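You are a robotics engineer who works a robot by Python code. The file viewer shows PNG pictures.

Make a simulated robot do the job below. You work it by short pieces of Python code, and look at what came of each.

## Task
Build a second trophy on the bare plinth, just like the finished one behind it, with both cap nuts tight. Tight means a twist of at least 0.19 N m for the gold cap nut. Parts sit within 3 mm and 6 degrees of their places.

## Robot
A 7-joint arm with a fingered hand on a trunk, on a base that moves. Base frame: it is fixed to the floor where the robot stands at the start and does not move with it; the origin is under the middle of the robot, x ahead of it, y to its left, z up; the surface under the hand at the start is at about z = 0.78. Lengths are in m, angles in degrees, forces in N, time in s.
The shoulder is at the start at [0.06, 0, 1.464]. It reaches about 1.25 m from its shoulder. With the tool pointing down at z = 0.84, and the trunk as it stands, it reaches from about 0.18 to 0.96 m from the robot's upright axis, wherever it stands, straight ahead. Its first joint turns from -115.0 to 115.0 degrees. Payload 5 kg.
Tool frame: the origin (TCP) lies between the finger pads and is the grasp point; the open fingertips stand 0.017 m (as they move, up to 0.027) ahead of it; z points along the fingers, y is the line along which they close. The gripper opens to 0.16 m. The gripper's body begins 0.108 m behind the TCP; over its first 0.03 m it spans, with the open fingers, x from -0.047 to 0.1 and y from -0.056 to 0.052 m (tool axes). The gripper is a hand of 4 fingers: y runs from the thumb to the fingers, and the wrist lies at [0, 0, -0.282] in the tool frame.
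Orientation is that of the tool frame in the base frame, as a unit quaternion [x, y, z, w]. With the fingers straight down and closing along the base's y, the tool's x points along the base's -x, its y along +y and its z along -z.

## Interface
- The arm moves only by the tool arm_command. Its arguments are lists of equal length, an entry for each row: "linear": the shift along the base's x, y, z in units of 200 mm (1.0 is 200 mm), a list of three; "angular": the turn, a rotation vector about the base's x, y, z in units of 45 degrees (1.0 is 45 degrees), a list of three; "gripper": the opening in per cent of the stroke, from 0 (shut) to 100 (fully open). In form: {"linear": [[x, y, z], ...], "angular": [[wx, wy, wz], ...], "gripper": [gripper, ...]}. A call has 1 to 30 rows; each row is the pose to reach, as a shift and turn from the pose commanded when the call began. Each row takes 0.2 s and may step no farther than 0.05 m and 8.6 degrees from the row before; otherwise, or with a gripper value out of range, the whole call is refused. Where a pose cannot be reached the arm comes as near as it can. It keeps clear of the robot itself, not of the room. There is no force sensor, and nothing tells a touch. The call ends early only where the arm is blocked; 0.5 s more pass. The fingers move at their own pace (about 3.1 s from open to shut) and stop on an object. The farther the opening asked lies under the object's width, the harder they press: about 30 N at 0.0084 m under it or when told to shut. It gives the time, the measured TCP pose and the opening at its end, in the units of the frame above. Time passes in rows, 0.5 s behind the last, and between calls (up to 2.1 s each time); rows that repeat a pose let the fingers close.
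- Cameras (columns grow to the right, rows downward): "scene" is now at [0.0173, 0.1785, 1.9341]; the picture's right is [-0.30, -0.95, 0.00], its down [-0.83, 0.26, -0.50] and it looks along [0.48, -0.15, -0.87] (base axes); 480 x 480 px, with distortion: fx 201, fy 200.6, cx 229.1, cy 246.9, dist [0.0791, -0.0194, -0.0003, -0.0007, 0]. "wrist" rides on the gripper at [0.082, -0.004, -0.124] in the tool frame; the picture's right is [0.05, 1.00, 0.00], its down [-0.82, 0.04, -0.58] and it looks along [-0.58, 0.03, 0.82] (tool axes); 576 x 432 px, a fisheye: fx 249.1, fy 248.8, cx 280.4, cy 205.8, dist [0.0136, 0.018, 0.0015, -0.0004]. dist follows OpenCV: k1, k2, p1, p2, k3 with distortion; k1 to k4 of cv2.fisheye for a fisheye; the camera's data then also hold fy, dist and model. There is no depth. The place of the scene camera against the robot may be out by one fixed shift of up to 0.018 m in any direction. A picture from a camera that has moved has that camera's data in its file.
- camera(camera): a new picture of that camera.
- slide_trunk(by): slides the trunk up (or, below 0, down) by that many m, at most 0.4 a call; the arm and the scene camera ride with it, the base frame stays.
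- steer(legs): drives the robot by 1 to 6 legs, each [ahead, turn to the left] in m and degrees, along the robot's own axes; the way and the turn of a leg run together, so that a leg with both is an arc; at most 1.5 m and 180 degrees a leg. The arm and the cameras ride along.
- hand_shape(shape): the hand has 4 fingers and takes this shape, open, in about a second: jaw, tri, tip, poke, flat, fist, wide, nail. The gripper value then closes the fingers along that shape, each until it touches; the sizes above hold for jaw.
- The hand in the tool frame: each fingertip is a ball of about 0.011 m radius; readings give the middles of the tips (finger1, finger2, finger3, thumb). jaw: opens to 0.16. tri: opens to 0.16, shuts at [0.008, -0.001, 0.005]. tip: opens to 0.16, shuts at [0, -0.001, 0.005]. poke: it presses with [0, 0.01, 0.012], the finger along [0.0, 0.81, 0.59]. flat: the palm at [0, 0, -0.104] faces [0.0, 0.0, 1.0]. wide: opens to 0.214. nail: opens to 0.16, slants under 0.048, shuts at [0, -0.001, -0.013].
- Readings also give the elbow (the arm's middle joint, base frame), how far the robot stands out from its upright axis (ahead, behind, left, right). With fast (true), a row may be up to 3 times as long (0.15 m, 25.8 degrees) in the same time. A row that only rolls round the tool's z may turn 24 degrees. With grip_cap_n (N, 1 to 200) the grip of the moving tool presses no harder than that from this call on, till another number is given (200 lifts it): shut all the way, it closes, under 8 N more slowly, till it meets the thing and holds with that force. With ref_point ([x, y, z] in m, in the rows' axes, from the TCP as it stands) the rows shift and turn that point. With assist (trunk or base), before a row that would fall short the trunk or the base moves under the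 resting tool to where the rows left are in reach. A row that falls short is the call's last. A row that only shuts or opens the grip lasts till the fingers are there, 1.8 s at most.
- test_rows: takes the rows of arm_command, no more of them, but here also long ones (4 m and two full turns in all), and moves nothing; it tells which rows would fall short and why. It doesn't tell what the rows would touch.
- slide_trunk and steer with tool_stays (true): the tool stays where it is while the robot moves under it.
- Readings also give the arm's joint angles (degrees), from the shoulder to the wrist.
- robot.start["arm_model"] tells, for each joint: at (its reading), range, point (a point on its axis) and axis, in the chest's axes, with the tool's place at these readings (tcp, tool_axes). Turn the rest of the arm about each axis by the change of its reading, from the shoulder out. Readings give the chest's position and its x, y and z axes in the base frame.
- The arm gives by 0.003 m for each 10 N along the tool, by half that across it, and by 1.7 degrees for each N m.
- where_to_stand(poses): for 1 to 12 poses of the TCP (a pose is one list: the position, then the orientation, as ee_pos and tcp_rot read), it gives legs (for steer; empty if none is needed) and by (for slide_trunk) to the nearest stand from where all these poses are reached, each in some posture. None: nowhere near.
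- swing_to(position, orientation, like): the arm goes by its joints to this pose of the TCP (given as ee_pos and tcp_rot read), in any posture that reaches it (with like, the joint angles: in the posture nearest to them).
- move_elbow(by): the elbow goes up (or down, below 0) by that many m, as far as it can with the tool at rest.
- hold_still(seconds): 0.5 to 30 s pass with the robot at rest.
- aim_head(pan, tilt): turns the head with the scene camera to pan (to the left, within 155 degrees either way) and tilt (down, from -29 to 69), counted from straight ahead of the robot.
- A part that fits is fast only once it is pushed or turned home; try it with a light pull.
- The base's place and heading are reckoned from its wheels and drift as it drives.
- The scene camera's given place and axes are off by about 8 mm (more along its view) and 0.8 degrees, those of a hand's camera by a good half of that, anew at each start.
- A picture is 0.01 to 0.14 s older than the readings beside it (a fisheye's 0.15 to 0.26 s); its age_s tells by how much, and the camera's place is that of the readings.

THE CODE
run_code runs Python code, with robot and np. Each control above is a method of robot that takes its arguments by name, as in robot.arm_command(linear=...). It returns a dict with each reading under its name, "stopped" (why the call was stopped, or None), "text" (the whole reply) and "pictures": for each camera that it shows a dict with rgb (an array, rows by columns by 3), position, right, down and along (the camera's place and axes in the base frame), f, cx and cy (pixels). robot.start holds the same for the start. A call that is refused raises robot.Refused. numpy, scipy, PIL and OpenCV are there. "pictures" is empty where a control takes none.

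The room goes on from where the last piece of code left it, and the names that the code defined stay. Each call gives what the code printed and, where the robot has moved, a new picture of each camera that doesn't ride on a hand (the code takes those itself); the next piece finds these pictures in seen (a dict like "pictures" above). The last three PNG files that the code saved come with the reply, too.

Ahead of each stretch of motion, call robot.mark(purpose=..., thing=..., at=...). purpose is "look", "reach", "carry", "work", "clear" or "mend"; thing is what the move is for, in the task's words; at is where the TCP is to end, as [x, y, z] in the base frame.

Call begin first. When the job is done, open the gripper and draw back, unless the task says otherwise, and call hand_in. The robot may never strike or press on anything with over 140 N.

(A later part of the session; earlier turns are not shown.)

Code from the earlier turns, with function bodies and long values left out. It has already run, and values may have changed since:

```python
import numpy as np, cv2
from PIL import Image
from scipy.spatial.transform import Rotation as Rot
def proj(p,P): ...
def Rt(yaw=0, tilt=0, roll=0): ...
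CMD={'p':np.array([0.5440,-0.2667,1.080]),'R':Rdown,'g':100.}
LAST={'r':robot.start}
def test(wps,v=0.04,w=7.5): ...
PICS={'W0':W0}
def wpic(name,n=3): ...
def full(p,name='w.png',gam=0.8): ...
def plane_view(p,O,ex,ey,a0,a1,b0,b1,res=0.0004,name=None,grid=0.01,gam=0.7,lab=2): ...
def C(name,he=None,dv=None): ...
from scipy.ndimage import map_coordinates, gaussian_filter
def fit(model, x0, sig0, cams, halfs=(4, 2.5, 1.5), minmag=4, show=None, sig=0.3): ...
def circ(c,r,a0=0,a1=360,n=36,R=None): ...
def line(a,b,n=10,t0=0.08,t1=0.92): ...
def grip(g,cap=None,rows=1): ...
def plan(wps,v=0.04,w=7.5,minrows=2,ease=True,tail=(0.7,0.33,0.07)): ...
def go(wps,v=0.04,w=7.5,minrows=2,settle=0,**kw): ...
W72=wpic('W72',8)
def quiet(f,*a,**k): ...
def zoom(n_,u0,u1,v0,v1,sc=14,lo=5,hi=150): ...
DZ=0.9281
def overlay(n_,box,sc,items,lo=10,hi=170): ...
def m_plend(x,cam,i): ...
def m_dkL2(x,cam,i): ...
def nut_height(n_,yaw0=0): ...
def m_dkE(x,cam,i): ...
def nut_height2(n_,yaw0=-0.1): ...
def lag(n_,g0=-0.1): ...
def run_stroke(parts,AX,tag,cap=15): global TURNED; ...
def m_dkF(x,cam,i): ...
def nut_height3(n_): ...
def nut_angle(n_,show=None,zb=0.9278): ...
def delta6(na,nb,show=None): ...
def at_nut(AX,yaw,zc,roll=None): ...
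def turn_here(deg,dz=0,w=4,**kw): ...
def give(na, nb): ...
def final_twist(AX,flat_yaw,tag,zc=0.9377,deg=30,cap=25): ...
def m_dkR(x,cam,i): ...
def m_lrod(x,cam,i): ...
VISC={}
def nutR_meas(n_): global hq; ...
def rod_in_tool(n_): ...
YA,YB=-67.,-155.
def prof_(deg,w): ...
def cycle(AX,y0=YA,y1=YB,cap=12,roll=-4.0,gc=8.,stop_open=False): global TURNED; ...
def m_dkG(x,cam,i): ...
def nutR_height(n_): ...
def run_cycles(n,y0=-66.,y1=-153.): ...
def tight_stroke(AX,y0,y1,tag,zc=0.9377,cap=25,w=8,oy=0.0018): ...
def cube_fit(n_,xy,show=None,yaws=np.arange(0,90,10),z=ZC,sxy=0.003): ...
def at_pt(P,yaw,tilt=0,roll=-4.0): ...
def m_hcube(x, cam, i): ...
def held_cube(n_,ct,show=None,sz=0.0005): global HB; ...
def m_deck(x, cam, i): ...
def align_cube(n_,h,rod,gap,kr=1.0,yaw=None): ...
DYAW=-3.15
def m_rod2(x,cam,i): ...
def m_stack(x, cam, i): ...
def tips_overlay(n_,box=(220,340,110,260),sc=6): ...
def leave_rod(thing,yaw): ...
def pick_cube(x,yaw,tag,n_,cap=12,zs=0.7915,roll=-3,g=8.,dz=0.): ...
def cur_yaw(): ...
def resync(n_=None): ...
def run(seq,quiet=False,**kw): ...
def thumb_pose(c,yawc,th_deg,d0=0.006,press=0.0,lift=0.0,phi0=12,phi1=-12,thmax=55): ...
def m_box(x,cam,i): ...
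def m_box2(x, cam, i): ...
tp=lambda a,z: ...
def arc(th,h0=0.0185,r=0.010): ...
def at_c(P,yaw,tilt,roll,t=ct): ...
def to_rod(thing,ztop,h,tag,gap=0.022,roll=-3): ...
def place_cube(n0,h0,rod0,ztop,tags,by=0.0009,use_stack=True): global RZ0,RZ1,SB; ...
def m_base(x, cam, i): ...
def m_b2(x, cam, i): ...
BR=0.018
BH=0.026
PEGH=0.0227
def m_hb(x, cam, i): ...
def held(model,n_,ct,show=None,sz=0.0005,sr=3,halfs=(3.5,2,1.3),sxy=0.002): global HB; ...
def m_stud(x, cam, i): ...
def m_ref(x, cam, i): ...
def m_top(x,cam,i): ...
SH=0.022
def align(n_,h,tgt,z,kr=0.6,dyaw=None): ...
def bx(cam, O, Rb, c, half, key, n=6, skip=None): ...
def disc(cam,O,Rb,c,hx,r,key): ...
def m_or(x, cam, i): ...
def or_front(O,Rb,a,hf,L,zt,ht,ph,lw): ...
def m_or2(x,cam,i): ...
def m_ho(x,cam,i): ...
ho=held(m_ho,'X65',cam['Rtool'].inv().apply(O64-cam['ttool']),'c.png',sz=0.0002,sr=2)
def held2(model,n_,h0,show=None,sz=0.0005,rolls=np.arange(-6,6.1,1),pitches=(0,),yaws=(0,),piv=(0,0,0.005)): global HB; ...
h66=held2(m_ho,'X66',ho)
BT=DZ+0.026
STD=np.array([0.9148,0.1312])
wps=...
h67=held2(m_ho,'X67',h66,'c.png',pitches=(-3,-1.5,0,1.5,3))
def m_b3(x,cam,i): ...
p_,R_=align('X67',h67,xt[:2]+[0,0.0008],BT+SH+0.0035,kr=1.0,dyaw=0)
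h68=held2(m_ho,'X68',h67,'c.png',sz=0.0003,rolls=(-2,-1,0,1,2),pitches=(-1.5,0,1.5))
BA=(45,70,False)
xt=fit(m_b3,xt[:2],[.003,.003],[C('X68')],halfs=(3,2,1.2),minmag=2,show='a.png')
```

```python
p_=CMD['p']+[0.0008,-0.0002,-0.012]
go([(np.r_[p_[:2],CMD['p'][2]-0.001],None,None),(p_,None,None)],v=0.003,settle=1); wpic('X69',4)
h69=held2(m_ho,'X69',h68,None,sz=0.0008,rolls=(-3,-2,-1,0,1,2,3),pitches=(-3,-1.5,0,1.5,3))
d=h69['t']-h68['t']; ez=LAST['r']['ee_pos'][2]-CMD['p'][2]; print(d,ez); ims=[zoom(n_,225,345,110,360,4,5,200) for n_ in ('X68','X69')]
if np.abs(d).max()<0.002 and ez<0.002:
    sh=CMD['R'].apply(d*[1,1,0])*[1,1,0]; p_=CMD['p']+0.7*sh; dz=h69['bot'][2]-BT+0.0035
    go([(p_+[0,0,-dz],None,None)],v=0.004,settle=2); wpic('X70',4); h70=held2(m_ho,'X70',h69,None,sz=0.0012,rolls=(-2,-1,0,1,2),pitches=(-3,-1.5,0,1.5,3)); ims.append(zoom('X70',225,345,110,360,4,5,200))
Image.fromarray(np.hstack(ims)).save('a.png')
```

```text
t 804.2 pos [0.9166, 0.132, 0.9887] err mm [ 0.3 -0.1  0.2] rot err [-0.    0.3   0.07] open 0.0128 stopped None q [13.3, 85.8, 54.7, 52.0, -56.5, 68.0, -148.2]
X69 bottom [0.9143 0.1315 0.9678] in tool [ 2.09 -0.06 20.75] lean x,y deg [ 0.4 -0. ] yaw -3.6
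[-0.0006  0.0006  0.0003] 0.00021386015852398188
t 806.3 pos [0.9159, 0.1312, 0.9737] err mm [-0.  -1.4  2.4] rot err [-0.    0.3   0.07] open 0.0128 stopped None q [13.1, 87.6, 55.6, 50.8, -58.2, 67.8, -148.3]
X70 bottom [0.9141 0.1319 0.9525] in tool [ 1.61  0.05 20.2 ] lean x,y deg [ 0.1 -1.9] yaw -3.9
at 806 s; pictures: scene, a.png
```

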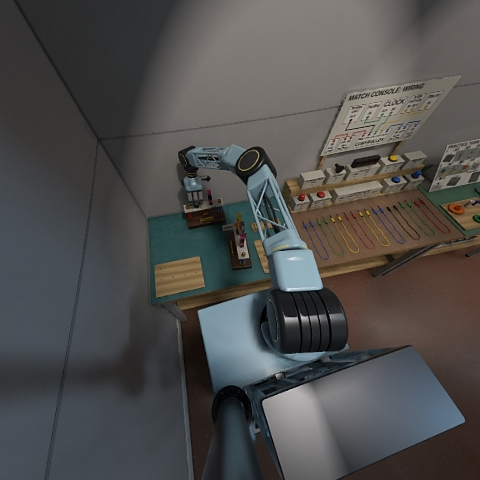

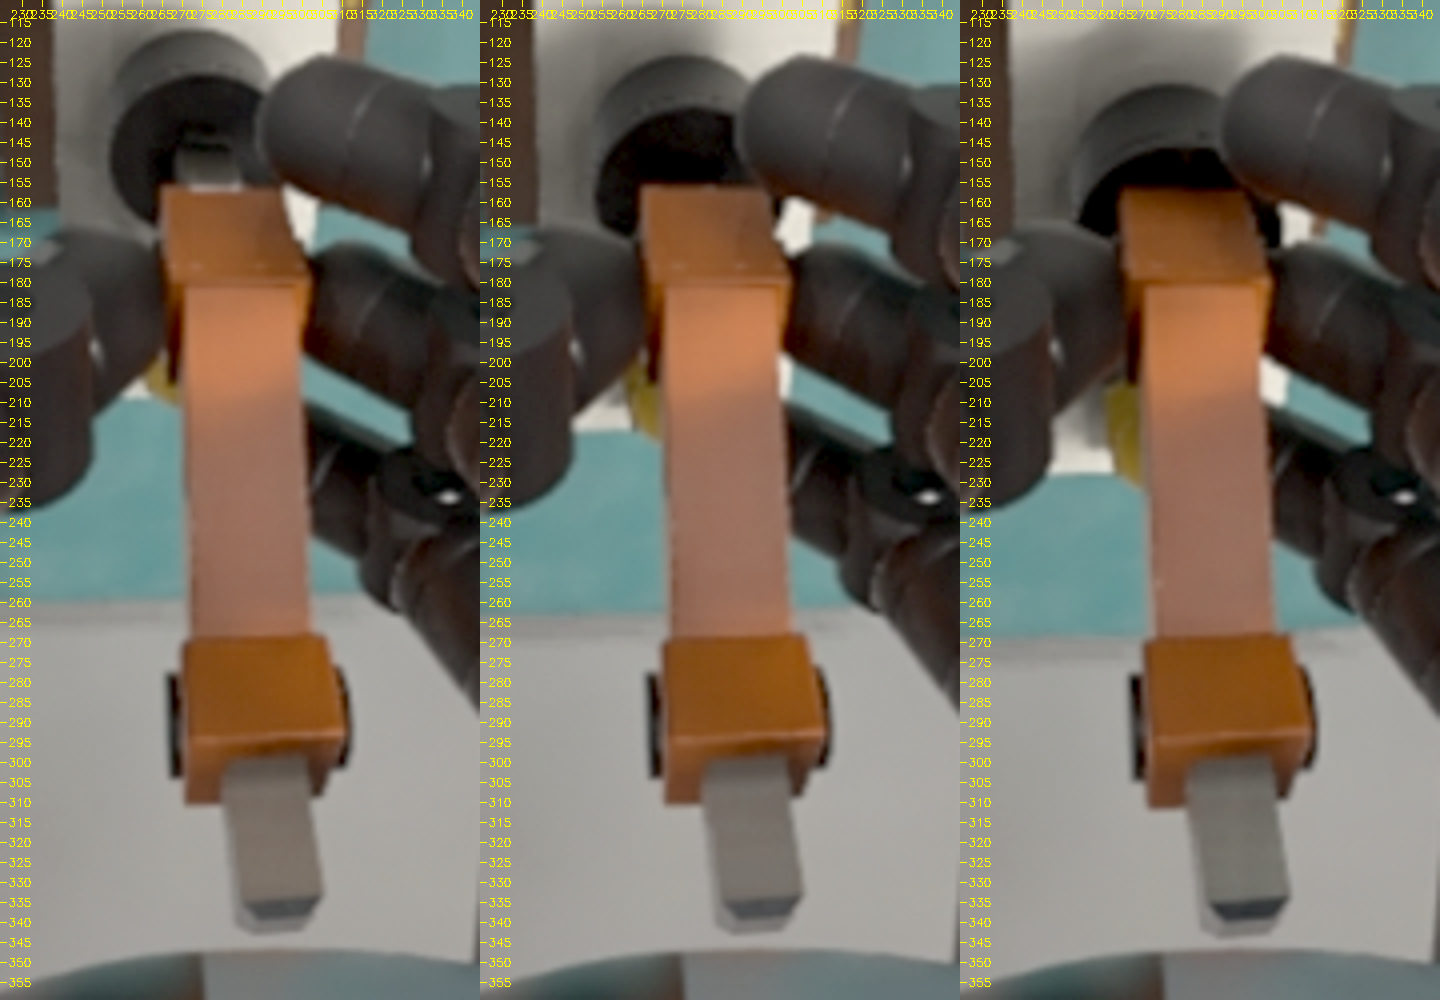

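```python
def m_ye(x,cam,i):
    O=np.array(x[:3])+[x[12+2*i],x[13+2*i],0]; Rb=Rot.from_euler('z',x[3],degrees=True); a=x[4]
    out=bx(cam,O,Rb,[0,0,x[5]/2],[a,a,x[5]/2],('yf',i),skip=lambda A,b,sb,d,sd,nv:(A==0 and sb==-1))
    out+=[disc(cam,O,Rb,[0,0,x[5]/2],x[11],x[10],('d',i))]
    if YEND[i]:
        out+=bx(cam,O,Rb,[0,-x[6],x[7]-x[8]/2],[a,a,x[8]/2],('yt',i))+[disc(cam,O,Rb,[0,-x[6],x[7]-x[8]/2],x[11],x[10],('d',i))]
        out+=bx(cam,O,Rb,[0,-x[6],x[7]+(x[9]-.0025)/2],[.005,.005,(x[9]-.0025)/2],('yp',i),skip=lambda A,b,sb,d,sd,nv:A!=2)
    return out
VISC.clear(); names=['W101','W99','W0','W68','X64','X55']; YEND=[1,1,1,0,0,0]
xy=fit(m_ye,[0.507,-0.30,0.8040,-3.5,0.0098,0.027,0.093,0.046,0.016,0.0228,0.0078,0.0103]+[0]*12,[.004,.004,.002,2,.0005,.002,.003,.003,.002,.001,.001,.001]+[.001]*12,[C(n) for n in names],halfs=(5,3,2,1.3),minmag=2)
ims=[]
for i,n_ in enumerate(names):
    P=np.vstack([a for a,b in m_ye(xy,C(n_),i)]); uv=proj(C(n_),P); u0,v0=np.maximum(uv.min(0)-8,0).astype(int); u1,v1=(uv.max(0)+8).astype(int); im=overlay(n_,(u0,u1,v0,v1),4,[(P,(0,255,0))],5,220); ims.append(im)
H=max(i.shape[0] for i in ims); Image.fromarray(np.hstack([np.pad(i,((0,H-i.shape[0]),(0,4),(0,0))) for i in ims])).save('a.png')
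Image.fromarray(np.hstack([zoom('W68',430,535,100,200,8,5,200),zoom('X55',80,180,0,100,8,5,200)])).save('b.png')
```

```text
fit [0.50911, -0.29816, 0.80652, -4.46869, 0.00973, 0.0263, 0.09344, 0.04062, 0.01329, 0.0228, 0.0076, 0.01056, -0.00044, -0.00019, -0.00055, 0.0, -0.0005, -0.00089, -0.00082, 0.00071, 0.00107, -4e-05, 0.00138, 0.00052] sd [0.00045, 0.00042, 0.00048, 0.14402, 5e-05, 0.00026, 0.0003, 0.00033, 0.00032, 0.001, 0.00011, 0.00011, 0.00055, 0.00045, 0.00066, 0.00047, 0.00049, 0.00045, 0.00061, 0.00042, 0.00043, 0.00044, 0.00047, 0.00044] n 539 med 0.36
at 806 s; pictures: a.png, b.png
```

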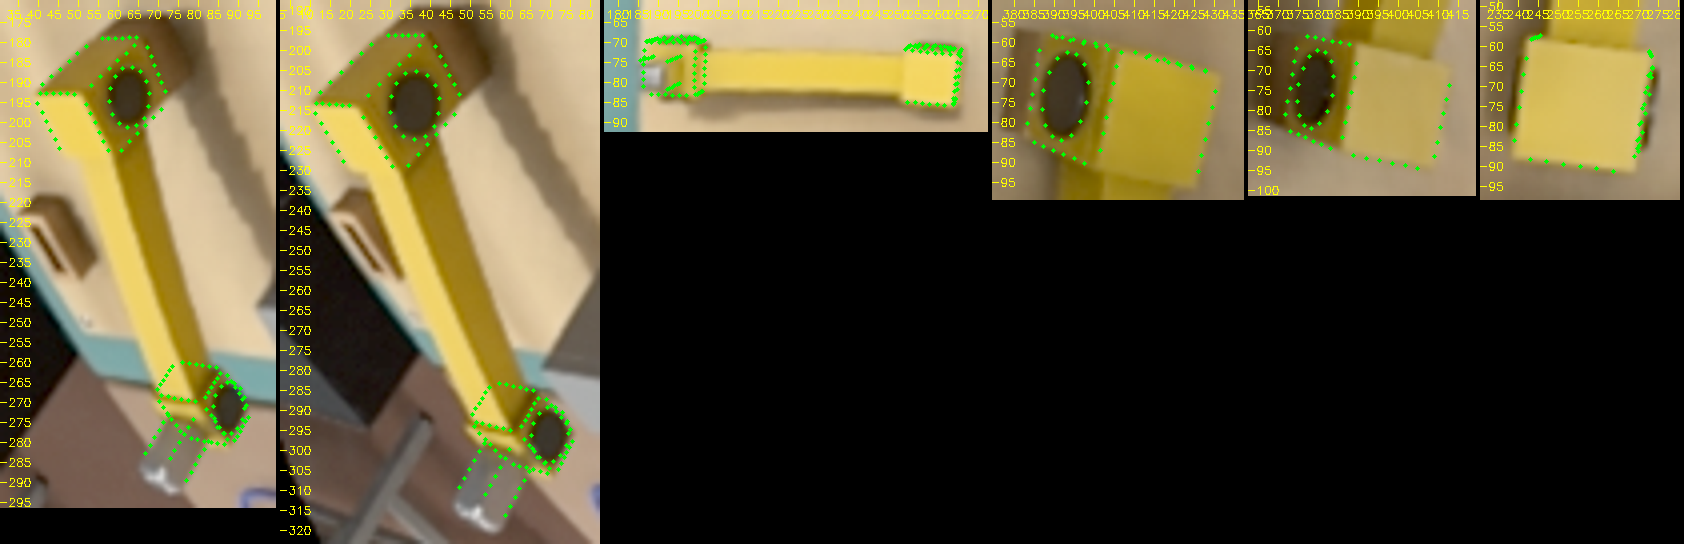

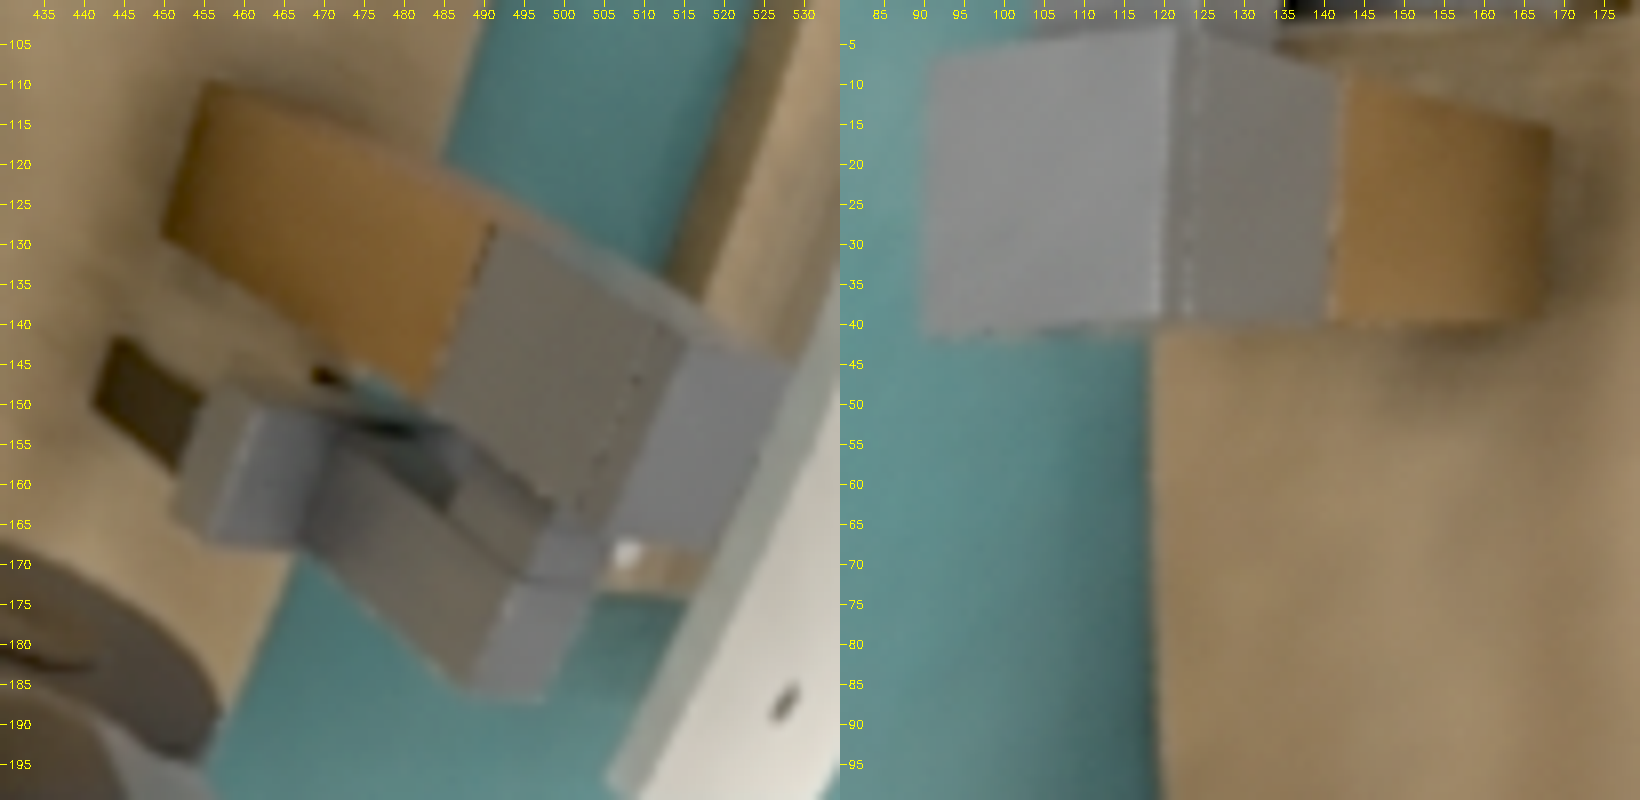

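```python
robot.mark(purpose='clear',thing='orange link',at=[0.895,0.135,1.10])
p1=CMD['p'].copy(); seq=[(p1+[0,0,0.002],CMD['R'],25.)]*4; CMDs=dict(CMD); CMD['g']=25.; CMD['p']=p1+[0,0,0.002]
seq+=plan([(np.r_[p1[:2],1.082],None,25),((0.895,0.135,1.105),Rt(84,2,-4),25)],v=[0.028,0.025]); CMD.update(CMDs); run(seq+[seq[-1]]); wpic('X71',4); full(PICS['X71'],'a.png')
OY=np.array([0.5091,-0.2982,0.8055]); YY=-4.5; Ry=Rot.from_euler('z',YY,degrees=True); GY=np.array([0,-0.0467,0.0225])
robot.mark(purpose='reach',thing='yellow link of the figure',at=[0.505,-0.344,0.833])
p1,R1=at_pt(OY+Ry.apply(GY)+[0,0,0.035],-90+YY,13,-5)
wps=[((0.82,0.0,1.115),Rt(35,0,-3),24),((0.77,-0.22,1.09),Rt(-25,3,-3),22),((0.56,-0.335,0.98),Rt(-80,10,-4),21),(p1,R1,20)]
test(wps,v=0.045,w=8.2); go(wps,v=0.045,w=8.2,settle=2); wpic('X72',4); full(PICS['X72'],'b.png')
```

```text
t 809.1 pos [0.8947, 0.1342, 1.1039] err mm [-0.3 -0.8 -1.1] rot err [-0.02 -0.08  0.09] open 0.0397 stopped None q [16.9, 75.6, 57.4, 63.1, -56.3, 71.0, -139.2]
26 every row is in reach
fingertips at the last pose, as now bent (base frame): [[0.538, -0.318, 0.859], [0.537, -0.347, 0.865], [0.535, -0.376, 0.872], [0.473, -0.343, 0.862]]
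t 815.5 pos [0.5052, -0.3433, 0.8685] err mm [-0.4  0.3  0.3] rot err [ 0.26 -0.    0.1 ] open 0.0337 stopped None q [16.9, 66.9, -17.7, 115.8, -29.0, -12.1, 10.0]
at 816 s; pictures: scene, a.png, b.png
```

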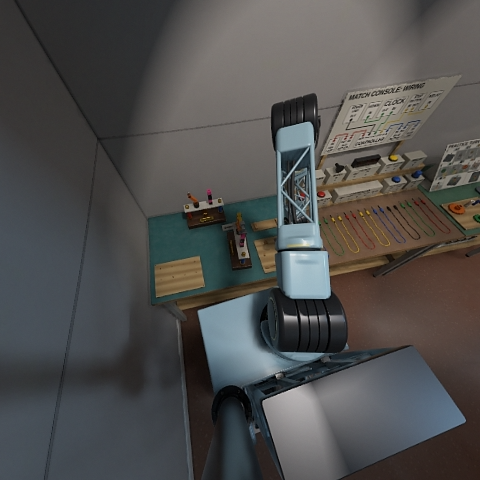

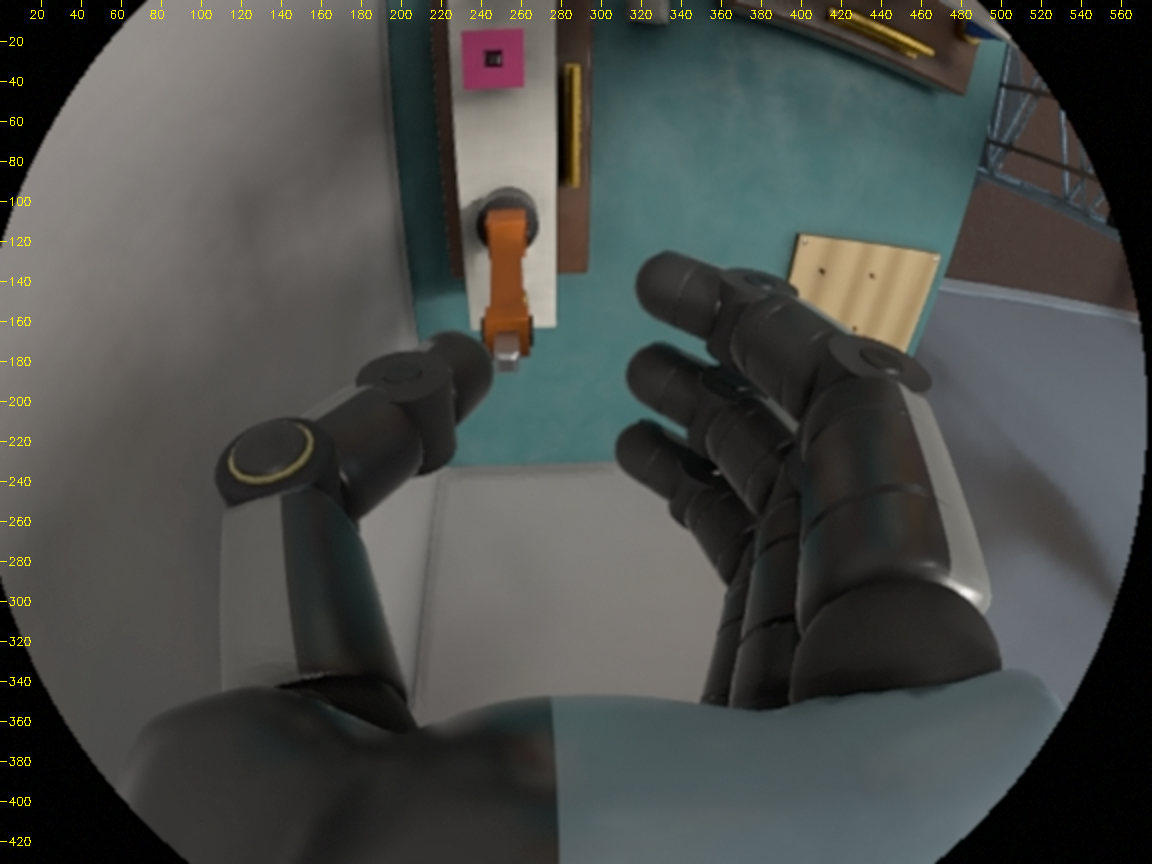

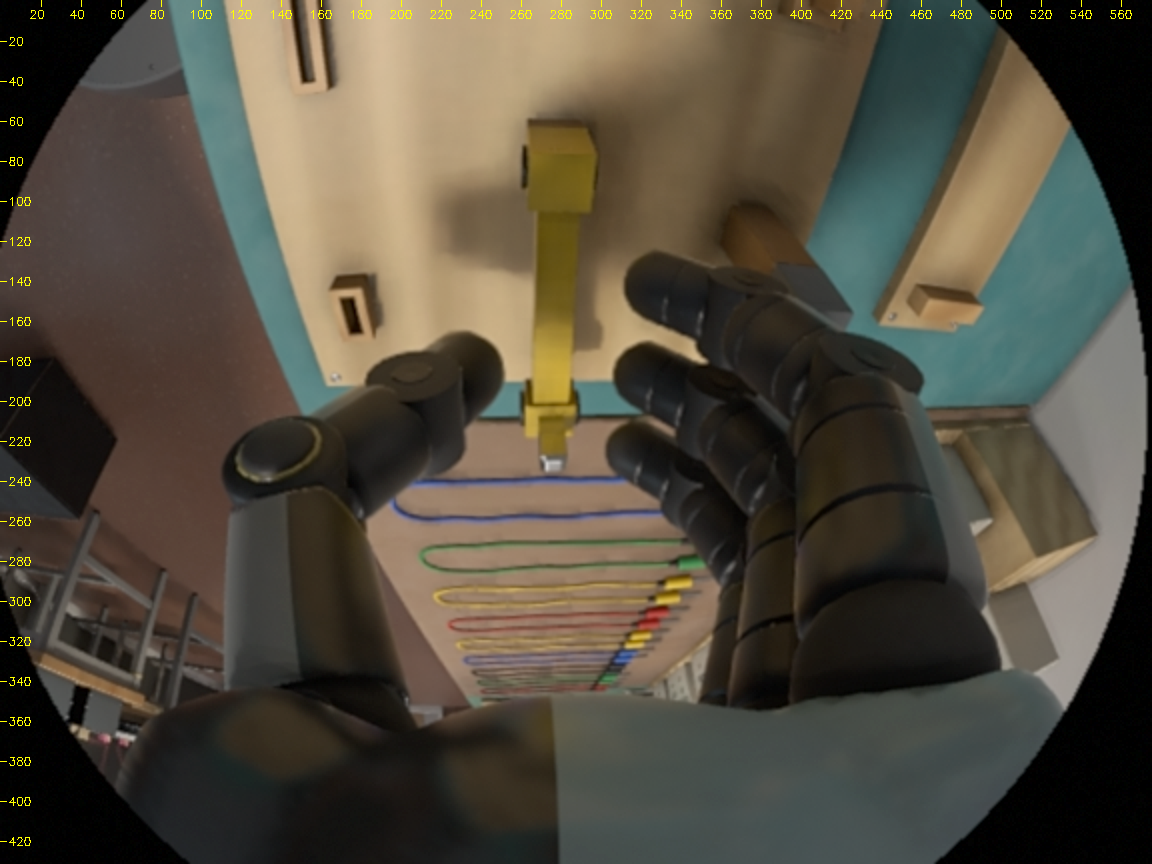

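```python
def ye_front(O,Rb,a,hf,L,zt,ph,bw,zb0,zb1):
    # camera on local +y side; beam runs to -y
    P=lambda x,y,z:O+Rb.apply([x,y,z]); q=0.005; zc=zt+ph-0.0025
    out=[line(P(-a,a,0),P(a,a,0),10,.12,.88),line(P(-a,a,hf),P(a,a,hf),10,.12,.88)]
    for s in (1,-1):
        out+=[line(P(s*a,a,0),P(s*a,a,hf),5,.05,.45),line(P(s*a,a,hf),P(s*a,-a,hf),5,.6,.95),line(P(s*a,-a,hf),P(s*0.0075,-a,hf),2,.3,.6),
              line(P(s*bw,-a,zb0),P(s*bw,-L+a,zb1),12,YB[0],YB[1]),line(P(s*q,-L+q,zt),P(s*q,-L+q,zc),5,.35,.9)]
        if YB[2]: out+=[line(P(s*a,-L+a,zt),P(s*a,-L-a,zt),3,.7,.95),line(P(s*a,-L-a,zt),P(s*0.0065,-L-a,zt),2,.3,.7)]
    out+=[line(P(-q,-L+q,zc),P(q,-L+q,zc),6,.15,.85),line(P(-q+.0025,-L-q+.0025,zt+ph),P(q-.0025,-L-q+.0025,zt+ph),5,.1,.9),line(P(-q,-L+q,zt),P(q,-L+q,zt),5,.2,.8)]
    return out
YB=(0.15,0.9,True)
def m_ye2(x,cam,i):
    O=np.array(x[:3])+[x[16+2*i],x[17+2*i],0]; Rb=Rot.from_euler('z',x[3],degrees=True)*Rot.from_euler('x',x[12],degrees=True); a=x[4]
    if i==6: return ye_front(O,Rb,a,x[5],x[6],x[7],x[9],x[13],x[14],x[15])
    out=bx(cam,O,Rb,[0,0,x[5]/2],[a,a,x[5]/2],('yf',i),skip=lambda A,b,sb,d,sd,nv:(A==0 and sb==-1))
    if YEND[i]:
        out+=bx(cam,O,Rb,[0,-x[6],x[7]-x[8]/2],[a,a,x[8]/2],('yt',i),skip=lambda A,b,sb,d,sd,nv:(A==0 and sb==1))+[disc(cam,O,Rb,[0,-x[6],x[7]-x[8]/2],x[11],x[10],('d',i))]
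        out+=bx(cam,O,Rb,[0,-x[6],x[7]+(x[9]-.0025)/2],[.005,.005,(x[9]-.0025)/2],('yp',i),skip=lambda A,b,sb,d,sd,nv:A!=2)
    return out
x0=np.r_[xy[:12],1.5,0.0068,0.0235,0.043,xy[12:],0,0]; x0[7]=0.0435; x0[8]=0.015; x0[2]=0.8055
xy2=fit(m_ye2,x0,[.004,.004,.001,2,.0005,.001,.003,.003,.001,.001,.001,.001,1.5,.001,.0005,.0005]+[.001]*14,[C(n) for n in names+['X72']],halfs=(4,3,2,1.3),minmag=2)
YE=[xy2[4],xy2[5],xy2[6],xy2[7],xy2[9],xy2[13],xy2[14],xy2[15]]; O72=xy2[:3]+[xy2[28],xy2[29],0]; print(O72,np.round(YE,4),xy2[12])
Image.fromarray(overlay('X72',(245,315,50,245),5,[(np.vstack([a for a,b in m_ye2(xy2,C('X72'),6)]),(255,0,0))],5,220)).save('a.png')
plane_view(C('W101'),xy2[:3]+Rot.from_euler('z',xy2[3],degrees=True).apply([0.007,0,0]),Rot.from_euler('z',xy2[3],degrees=True).apply([0,-1,0]),(0,0,1),-0.02,0.115,-0.02,0.075,res=0.00012,name='b.png',lab=1);
```

```text
fit [0.50886, -0.29759, 0.80661, -4.13387, 0.00985, 0.02576, 0.09214, 0.04525, 0.01469, 0.024, 0.00757, 0.01132, 1.96436, 0.00686, 0.02346, 0.04295, -0.00059, -0.00045, -0.0008, -0.00036, -0.00041, -0.0016, -0.00015, 0.00054, 0.00111, -0.0003, 0.00159, 0.00072, -0.00064, 0.00161] sd [0.00041, 0.00039, 0.00042, 0.07602, 4e-05, 0.0002, 0.00031, 0.00043, 0.00031, 0.00026, 0.00019, 0.00023, 0.22813, 0.00011, 0.00049, 0.00049, 0.00053, 0.00041, 0.00063, 0.00043, 0.00045, 0.00044, 0.00054, 0.00039, 0.0004, 0.00041, 0.00042, 0.00041, 0.00042, 0.00039] n 536 med 0.22
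[ 0.5082 -0.296   0.8066] [0.0099 0.0258 0.0921 0.0452 0.024  0.0069 0.0235 0.043 ] 1.9643589922403537
at 816 s; pictures: a.png, b.png
```

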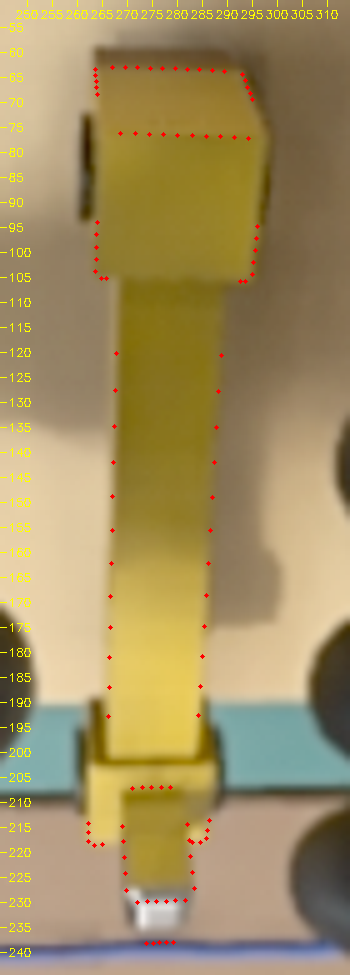

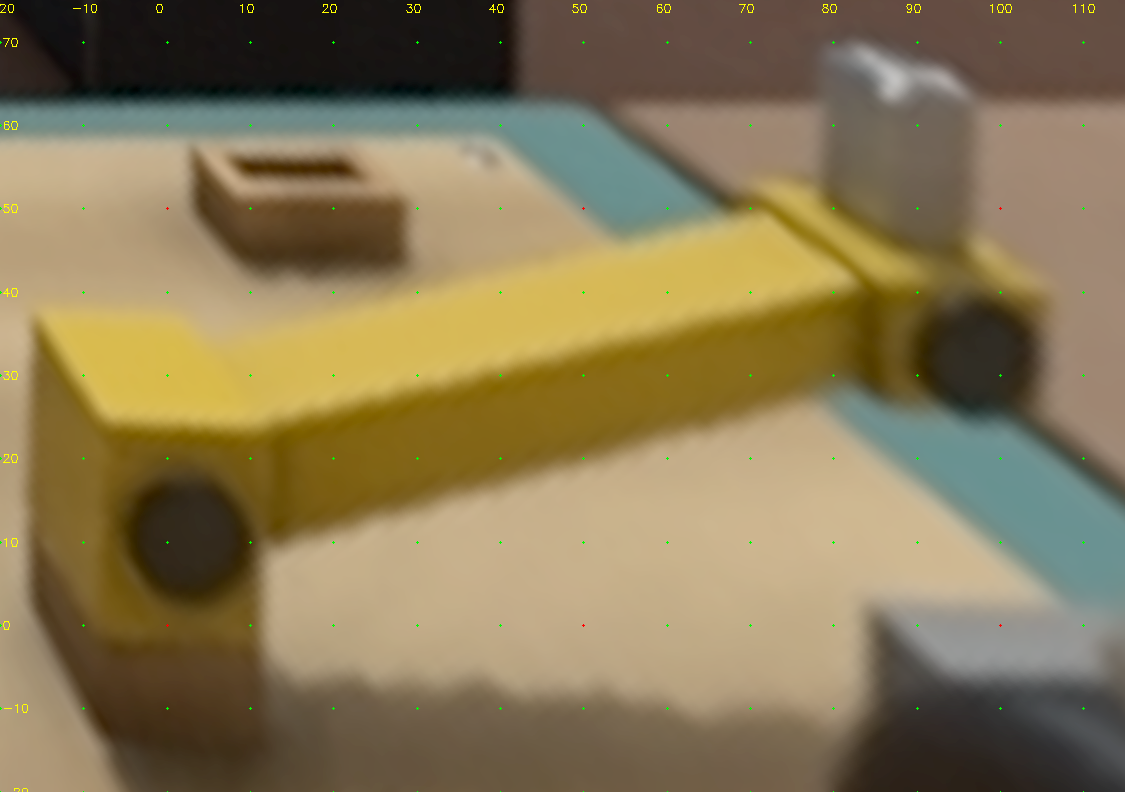

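```python
import inspect
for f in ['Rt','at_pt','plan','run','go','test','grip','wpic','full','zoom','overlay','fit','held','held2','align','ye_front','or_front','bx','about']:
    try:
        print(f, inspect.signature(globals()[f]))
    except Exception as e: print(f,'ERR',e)
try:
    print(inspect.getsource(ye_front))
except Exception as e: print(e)
print(CMD, LAST.keys())
wpic('X73',3); full('X73')
```

```text
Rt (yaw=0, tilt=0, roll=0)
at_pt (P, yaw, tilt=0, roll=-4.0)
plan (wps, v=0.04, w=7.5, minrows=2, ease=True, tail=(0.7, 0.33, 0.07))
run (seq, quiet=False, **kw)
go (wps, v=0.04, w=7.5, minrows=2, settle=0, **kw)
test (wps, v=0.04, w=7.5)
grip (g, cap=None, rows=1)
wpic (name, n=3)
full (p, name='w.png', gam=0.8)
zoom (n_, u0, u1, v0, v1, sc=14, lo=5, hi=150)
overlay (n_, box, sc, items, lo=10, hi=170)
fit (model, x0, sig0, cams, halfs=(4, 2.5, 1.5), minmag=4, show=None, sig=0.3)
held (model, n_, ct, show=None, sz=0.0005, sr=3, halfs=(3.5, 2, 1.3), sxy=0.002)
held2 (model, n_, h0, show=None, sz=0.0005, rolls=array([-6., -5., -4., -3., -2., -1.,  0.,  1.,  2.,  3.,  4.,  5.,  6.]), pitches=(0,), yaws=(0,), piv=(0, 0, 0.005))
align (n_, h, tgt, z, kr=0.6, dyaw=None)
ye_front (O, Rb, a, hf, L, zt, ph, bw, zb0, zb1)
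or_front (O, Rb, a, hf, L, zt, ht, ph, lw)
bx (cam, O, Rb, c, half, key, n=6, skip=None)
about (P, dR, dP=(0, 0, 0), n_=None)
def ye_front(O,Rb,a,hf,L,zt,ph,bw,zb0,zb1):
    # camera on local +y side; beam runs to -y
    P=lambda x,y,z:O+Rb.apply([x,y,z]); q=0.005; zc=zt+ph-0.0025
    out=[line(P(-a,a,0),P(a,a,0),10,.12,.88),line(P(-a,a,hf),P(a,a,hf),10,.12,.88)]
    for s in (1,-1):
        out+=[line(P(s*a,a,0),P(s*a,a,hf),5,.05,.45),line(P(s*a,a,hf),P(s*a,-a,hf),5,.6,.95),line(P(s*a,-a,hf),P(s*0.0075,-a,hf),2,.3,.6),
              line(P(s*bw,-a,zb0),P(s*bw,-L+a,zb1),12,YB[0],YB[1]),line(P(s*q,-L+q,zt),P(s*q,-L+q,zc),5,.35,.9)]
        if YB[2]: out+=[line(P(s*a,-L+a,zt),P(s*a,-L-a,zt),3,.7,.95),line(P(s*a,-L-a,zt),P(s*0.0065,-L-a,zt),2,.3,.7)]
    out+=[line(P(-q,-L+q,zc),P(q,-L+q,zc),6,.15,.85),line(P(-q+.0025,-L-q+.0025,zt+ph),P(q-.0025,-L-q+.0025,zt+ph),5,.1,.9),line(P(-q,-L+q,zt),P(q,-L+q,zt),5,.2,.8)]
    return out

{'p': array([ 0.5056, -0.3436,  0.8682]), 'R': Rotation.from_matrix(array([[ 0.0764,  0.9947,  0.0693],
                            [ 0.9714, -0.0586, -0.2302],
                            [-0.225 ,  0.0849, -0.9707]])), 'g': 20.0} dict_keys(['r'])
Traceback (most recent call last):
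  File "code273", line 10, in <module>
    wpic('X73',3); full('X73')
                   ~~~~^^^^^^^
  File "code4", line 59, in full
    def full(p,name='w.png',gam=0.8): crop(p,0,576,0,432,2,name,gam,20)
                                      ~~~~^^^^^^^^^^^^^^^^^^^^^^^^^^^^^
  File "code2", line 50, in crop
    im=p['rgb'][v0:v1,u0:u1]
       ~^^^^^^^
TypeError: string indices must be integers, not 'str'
at 816 s; pictures: none, as the robot has not moved
```

```python
full(PICS['X73'])
```

```text
at 816 s; pictures: w.png
```

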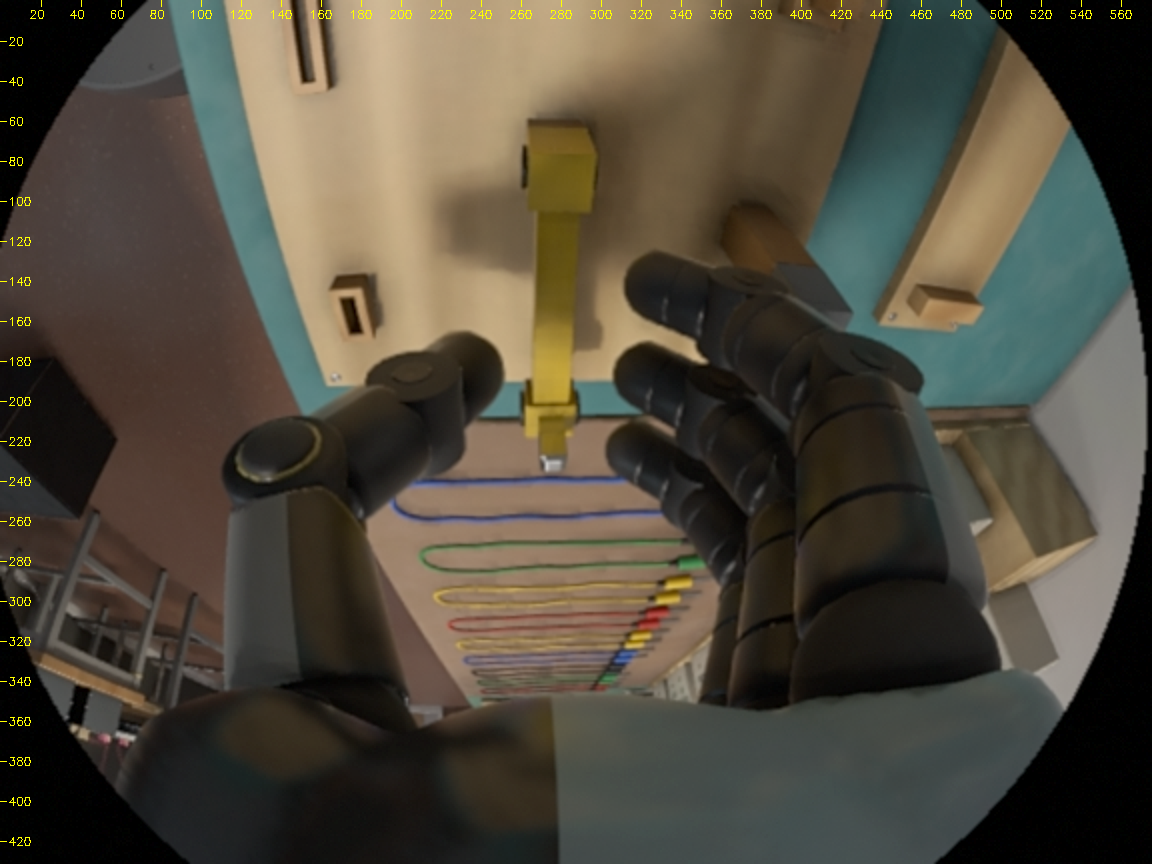

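```python
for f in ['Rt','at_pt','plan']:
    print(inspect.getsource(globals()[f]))
r=LAST['r']; print(r['fingertips'], r.get('ee_pos'), r.get('opening'))
print(O72, YE, YB)
cam=C('X73'); print(cam['ttool'], CMD['p'])
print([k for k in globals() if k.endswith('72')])
```

```text
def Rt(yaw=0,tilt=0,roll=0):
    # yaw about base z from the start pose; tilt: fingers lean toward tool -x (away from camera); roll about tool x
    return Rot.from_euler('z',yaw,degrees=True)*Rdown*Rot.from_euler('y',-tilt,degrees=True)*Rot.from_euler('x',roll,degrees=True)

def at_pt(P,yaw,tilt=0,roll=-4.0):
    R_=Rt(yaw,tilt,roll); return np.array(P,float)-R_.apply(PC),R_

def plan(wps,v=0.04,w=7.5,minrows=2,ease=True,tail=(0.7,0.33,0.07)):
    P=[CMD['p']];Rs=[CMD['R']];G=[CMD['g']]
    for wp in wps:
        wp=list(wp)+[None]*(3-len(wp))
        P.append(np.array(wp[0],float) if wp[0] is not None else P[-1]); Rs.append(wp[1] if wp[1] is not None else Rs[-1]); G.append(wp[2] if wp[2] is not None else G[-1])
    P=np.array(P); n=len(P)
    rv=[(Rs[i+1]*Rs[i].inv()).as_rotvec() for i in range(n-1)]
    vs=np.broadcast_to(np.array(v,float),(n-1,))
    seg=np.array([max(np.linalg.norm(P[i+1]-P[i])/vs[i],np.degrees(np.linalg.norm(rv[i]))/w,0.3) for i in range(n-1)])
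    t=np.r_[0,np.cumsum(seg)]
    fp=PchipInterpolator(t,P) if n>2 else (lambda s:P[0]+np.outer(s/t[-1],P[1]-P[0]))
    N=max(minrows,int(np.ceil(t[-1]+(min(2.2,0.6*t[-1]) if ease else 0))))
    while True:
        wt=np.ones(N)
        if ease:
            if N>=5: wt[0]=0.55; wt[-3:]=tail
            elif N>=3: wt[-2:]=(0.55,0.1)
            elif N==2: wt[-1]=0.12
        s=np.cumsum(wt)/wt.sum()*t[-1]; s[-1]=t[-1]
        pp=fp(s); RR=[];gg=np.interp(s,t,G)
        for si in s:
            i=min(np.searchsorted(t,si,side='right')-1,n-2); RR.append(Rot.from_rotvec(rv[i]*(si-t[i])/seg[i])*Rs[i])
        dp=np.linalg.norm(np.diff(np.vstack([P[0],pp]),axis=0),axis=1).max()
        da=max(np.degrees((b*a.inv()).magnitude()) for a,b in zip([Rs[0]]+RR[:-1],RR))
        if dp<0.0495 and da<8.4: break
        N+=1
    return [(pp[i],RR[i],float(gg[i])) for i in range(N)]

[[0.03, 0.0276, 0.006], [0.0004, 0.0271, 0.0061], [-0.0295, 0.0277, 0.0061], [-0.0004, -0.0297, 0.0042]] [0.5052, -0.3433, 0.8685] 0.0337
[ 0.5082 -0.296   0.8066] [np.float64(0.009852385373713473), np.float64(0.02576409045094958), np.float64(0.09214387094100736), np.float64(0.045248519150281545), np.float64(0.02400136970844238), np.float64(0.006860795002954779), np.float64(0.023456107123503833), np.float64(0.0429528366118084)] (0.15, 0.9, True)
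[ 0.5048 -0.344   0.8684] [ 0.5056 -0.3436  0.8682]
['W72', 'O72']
at 816 s; pictures: none, as the robot has not moved
```

```python
print(W72)
Rb72=Rot.from_euler('z',-4.13,degrees=True)*Rot.from_euler('x',2.0,degrees=True)
m=ye_front(O72,Rb72,*YE); P=np.vstack([a for a,b in m])
Pm=O72+Rb72.apply([0,-0.0467,0.0265]); print('beam mid',Pm)
p,R=at_pt(Pm+[0,0,-0.002],-94.1,13,-5); print(p)
tips=np.array([[0.03,0.018,0.006],[0,0.018,0.006],[-0.03,0.018,0.006],[0,-0.020,0.004]])
im=overlay('X73',(220,340,40,250),5,[(P,(0,255,0)),(p+R.apply(tips),(255,0,0)),(Pm[None],(0,0,255))])
Image.fromarray(im).save('o.png')
print(p+R.apply(tips))
```

```text
{'position': array([0.9094, 0.1636, 1.021 ]), 'right': array([ 0.9953, -0.0779,  0.0582]), 'down': array([-0.0972, -0.8215,  0.5618]), 'along': array([ 0.0041, -0.5649, -0.8252]), 'f': 249.1, 'cx': 280.4, 'cy': 205.8, 'fy': 248.8, 'dist': array([ 0.0136,  0.018 ,  0.0015, -0.0004]), 'model': 'fisheye', 'age_s': 0.248, 'rgb': array([[[0, 0, 0],
        [0, 0, 0],
        [0, 0, 0],
        ...,
        [1, 1, 0],
        [0, 0, 0],
        [0, 1, 1]],

       [[0, 0, 0],
        [0, 0, 0],
        [1, 1, 1],
        ...,
        [0, 0, 0],
        [0, 0, 0],
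        [0, 0, 0]],

       [[1, 1, 1],
        [0, 0, 0],
        [0, 0, 0],
        ...,
        [0, 0, 0],
        [0, 0, 0],
        [0, 0, 0]],

       ...,

       [[0, 0, 0],
        [0, 0, 0],
        [0, 0, 0],
        ...,
        [0, 0, 0],
        [0, 0, 0],
        [0, 0, 0]],

       [[1, 1, 1],
        [0, 0, 1],
        [0, 0, 0],
        ...,
        [0, 0, 0],
        [0, 0, 0],
        [0, 0, 0]],

       [[1, 0, 1],
        [0, 0, 1],
        [0, 0, 0],
        ...,
        [1, 0, 1],
        [0, 0, 0],
        [0, 0, 0]]], shape=(432, 576, 3), dtype=uint8), 'r': {'stopped': None, 'text': "time: 221.6\nee_pos: [0.9109, 0.0852, 0.8957]\ntcp_rot: [0.751, 0.659, 0.026, 0.015]\nopening: 0.0009\nshape: jaw\nfingertips: [[0.03, 0.0077, 0.0048], [-0.0002, 0.0097, 0.0055], [-0.0295, 0.0045, 0.0054], [0.0, -0.014, 0.004]]\njoint angles: [-9.8, 82.0, -9.0, 56.8, 14.6, 38.5, 5.1]\nelbow: [0.5527, 0.0786, 1.4917]\njoints allow a turn about the tool's z of: [190.0, -210.0]\ntrunk travel left (down, up): [-0.819, 0.171]\nrobot x, y, heading: [-0.0012, -0.0003, -0.1]\nstands out: [0.976, 0.31, 0.35, 0.35]\nchest position: [0.001, 0.0009, 1.4647]\nchest axes: [[1.0, 0.0, -0.0002], [0.0, 1.0, -0.0001], [0.0002, 0.0001, 1.0]]\nhead pan, tilt: [-17.7, 60.0]", 'time': 221.6, 'ee_pos': [0.9109, 0.0852, 0.8957], 'tcp_rot': [0.751, 0.659, 0.026, 0.015], 'opening': 0.0009, 'shape': 'jaw', 'fingertips': [[0.03, 0.0077, 0.0048], [-0.0002, 0.0097, 0.0055], [-0.0295, 0.0045, 0.0054], [0.0, -0.014, 0.004]], 'joint angles': [-9.8, 82.0, -9.0, 56.8, 14.6, 38.5, 5.1], 'elbow': [0.5527, 0.0786, 1.4917], "joints allow a turn about the tool's z of": [190.0, -210.0], 'trunk travel left (down, up)': [-0.819, 0.171], 'robot x, y, heading': [-0.0012, -0.0003, -0.1], 'stands out': [0.976, 0.31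, 0.35, 0.35], 'chest position': [0.001, 0.0009, 1.4647], 'chest axes': [[1.0, 0.0, -0.0002], [0.0, 1.0, -0.0001], [0.0002, 0.0001, 1.0]], 'head pan, tilt': [-17.7, 60.0], 'pictures': {}}, 'cmd': {'p': array([0.911 , 0.0845, 0.8951]), 'R': Rotation.from_matrix(array([[ 0.1254,  0.9906,  0.0551],
                            [ 0.992 , -0.1262,  0.0107],
                            [ 0.0175,  0.0533, -0.9984]])), 'g': 0.0}, 'prior': (Rotation.from_matrix(array([[ 0.1277,  0.9901,  0.0583],
                            [ 0.9916, -0.1287,  0.0124],
                            [ 0.0198,  0.0562, -0.9982]])), array([0.9108, 0.0844, 0.8956]))}
beam mid [ 0.5048 -0.3435  0.8315]
[ 0.5049 -0.3423  0.8347]
[[ 0.5253 -0.3154  0.8236]
 [ 0.5232 -0.3446  0.8304]
 [ 0.5212 -0.3737  0.8371]
 [ 0.4853 -0.3421  0.8291]]
at 816 s; pictures: o.png
```

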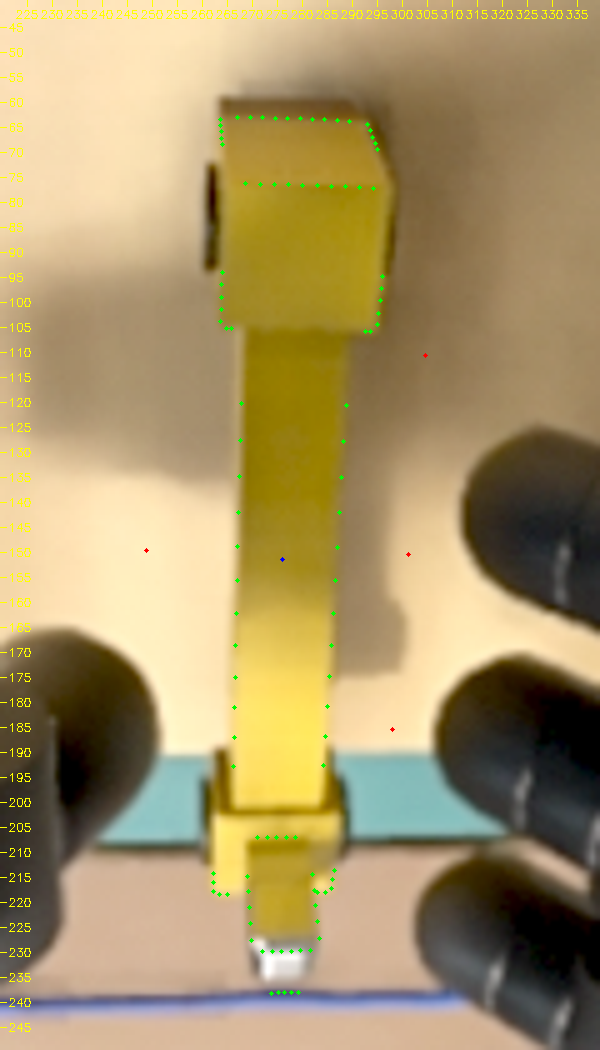

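```python
Pm=O72+Rb72.apply([0,-0.0460,0.0265])+[0.0008,0.0004,-0.0027]
p,R=at_pt(Pm,-94.2,13,-5)
robot.mark(purpose='reach',thing='yellow link',at=p.tolist())
go([(p,R,17)],v=0.02)
grip(3,cap=12,rows=9)
wpic('X74',3); full(PICS['X74'])
```

```text
t 816.6 pos [0.5052, -0.3414, 0.8343] err mm [-0.6 -0.2  0.3] rot err [ 0.26 -0.   -0.2 ] open 0.0273 stopped None q [16.0, 71.0, -18.0, 113.4, -27.4, -13.6, 10.2]
t 819.1 pos [0.5054, -0.3415, 0.8342] err mm [-0.4 -0.3  0.2] rot err [ 0.18  0.08 -0.21] open 0.0132 stopped None q [16.0, 71.0, -18.0, 113.4, -27.3, -13.7, 10.3]
[[0.0294, 0.0178, 0.0064], [0.0003, 0.0152, 0.0063], [-0.0299, 0.0156, 0.0063], [-0.0002, -0.0182, 0.0033]]
at 819 s; pictures: scene, w.png
```

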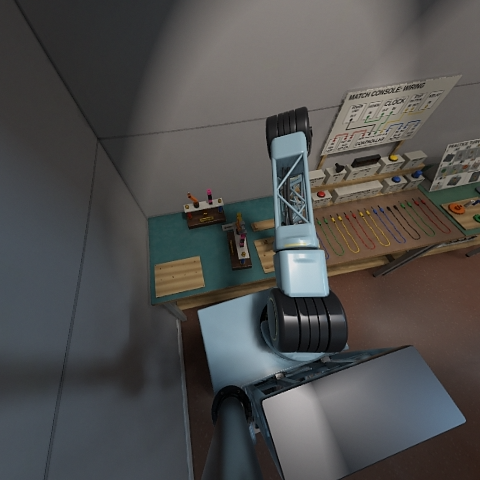

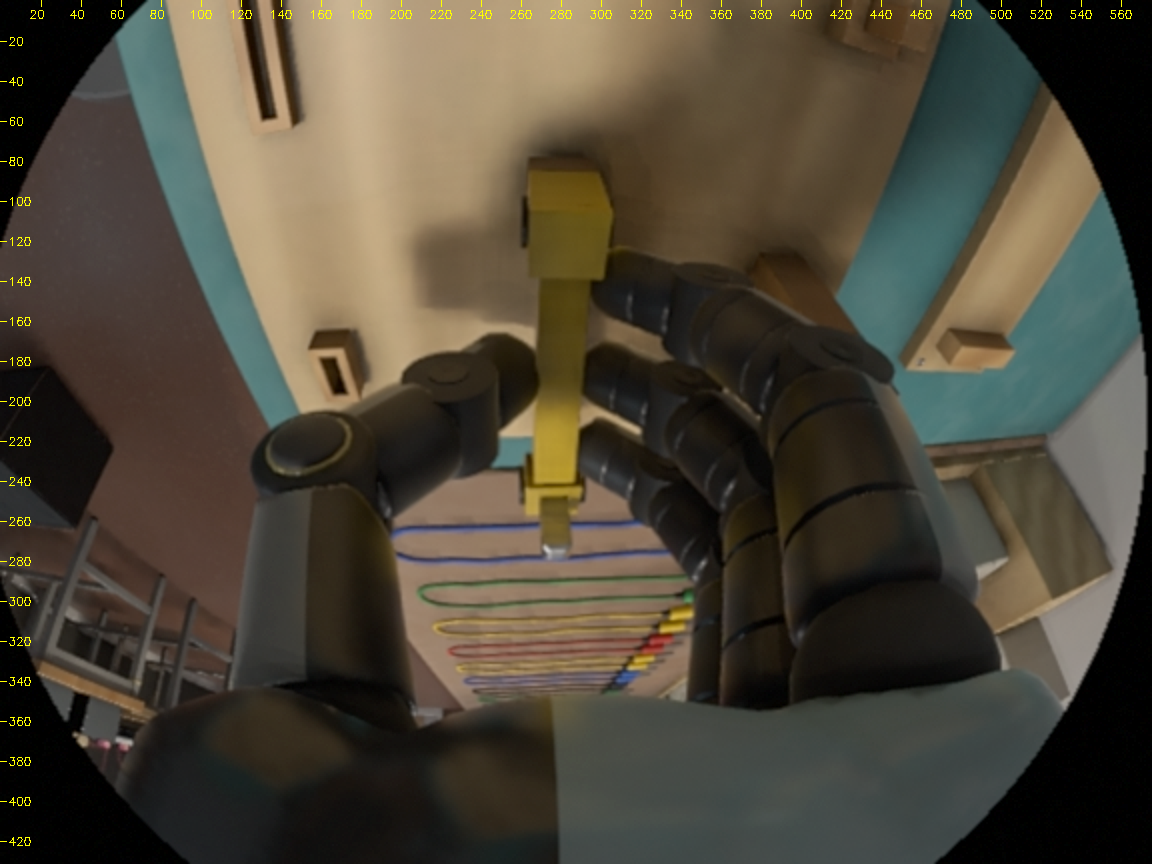

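```python
YB=(0.25,0.85,True)
def m_ye(x,cam,i):
    return ye_front(x[:3],Rot.from_rotvec(np.radians(x[3:6]))*HB*Rot.from_euler('z',-90,degrees=True),*YE)
cam=C('X74')
hY0=dict(t=cam['Rtool'].inv().apply(O72-cam['ttool']),Rt=cam['Rtool'].inv()*Rb72*Rot.from_euler('z',90,degrees=True))
hY=held2(m_ye,'X74',hY0,show='o.png',sz=0.002,rolls=[-2,0,2],pitches=(-2,0,2))
# two-view fit with shared pose and free shape
def m2(x,cam,i):
    return ye_front(x[:3],Rot.from_euler('ZXY',[x[3],x[4],x[5]],degrees=True),YE[0],x[6],x[7],x[8],x[9],*YE[5:])
x=fit(m2,np.r_[O72,-4.13,2,0,YE[1:5]],[.002,.002,.003,2,2,2,.001,.001,.001,.002],[C('X73'),C('X74')],halfs=(3,2,1.3),minmag=2,show='o2.png')
```

```text
X74 bottom [ 0.5082 -0.2962  0.8079] in tool [50.07 -2.16 15.87] lean x,y deg [-0.9 -1.6] yaw -4.1
fit [0.50798, -0.29542, 0.80933, -4.23672, 1.47173, -0.37465, 0.02533, 0.09084, 0.04429, 0.02327] sd [0.00014, 0.00028, 0.00073, 0.16299, 0.46864, 0.39418, 0.00059, 0.00061, 0.0006, 0.00028] n 204 med 0.29
at 819 s; pictures: o.png, o2.png
```

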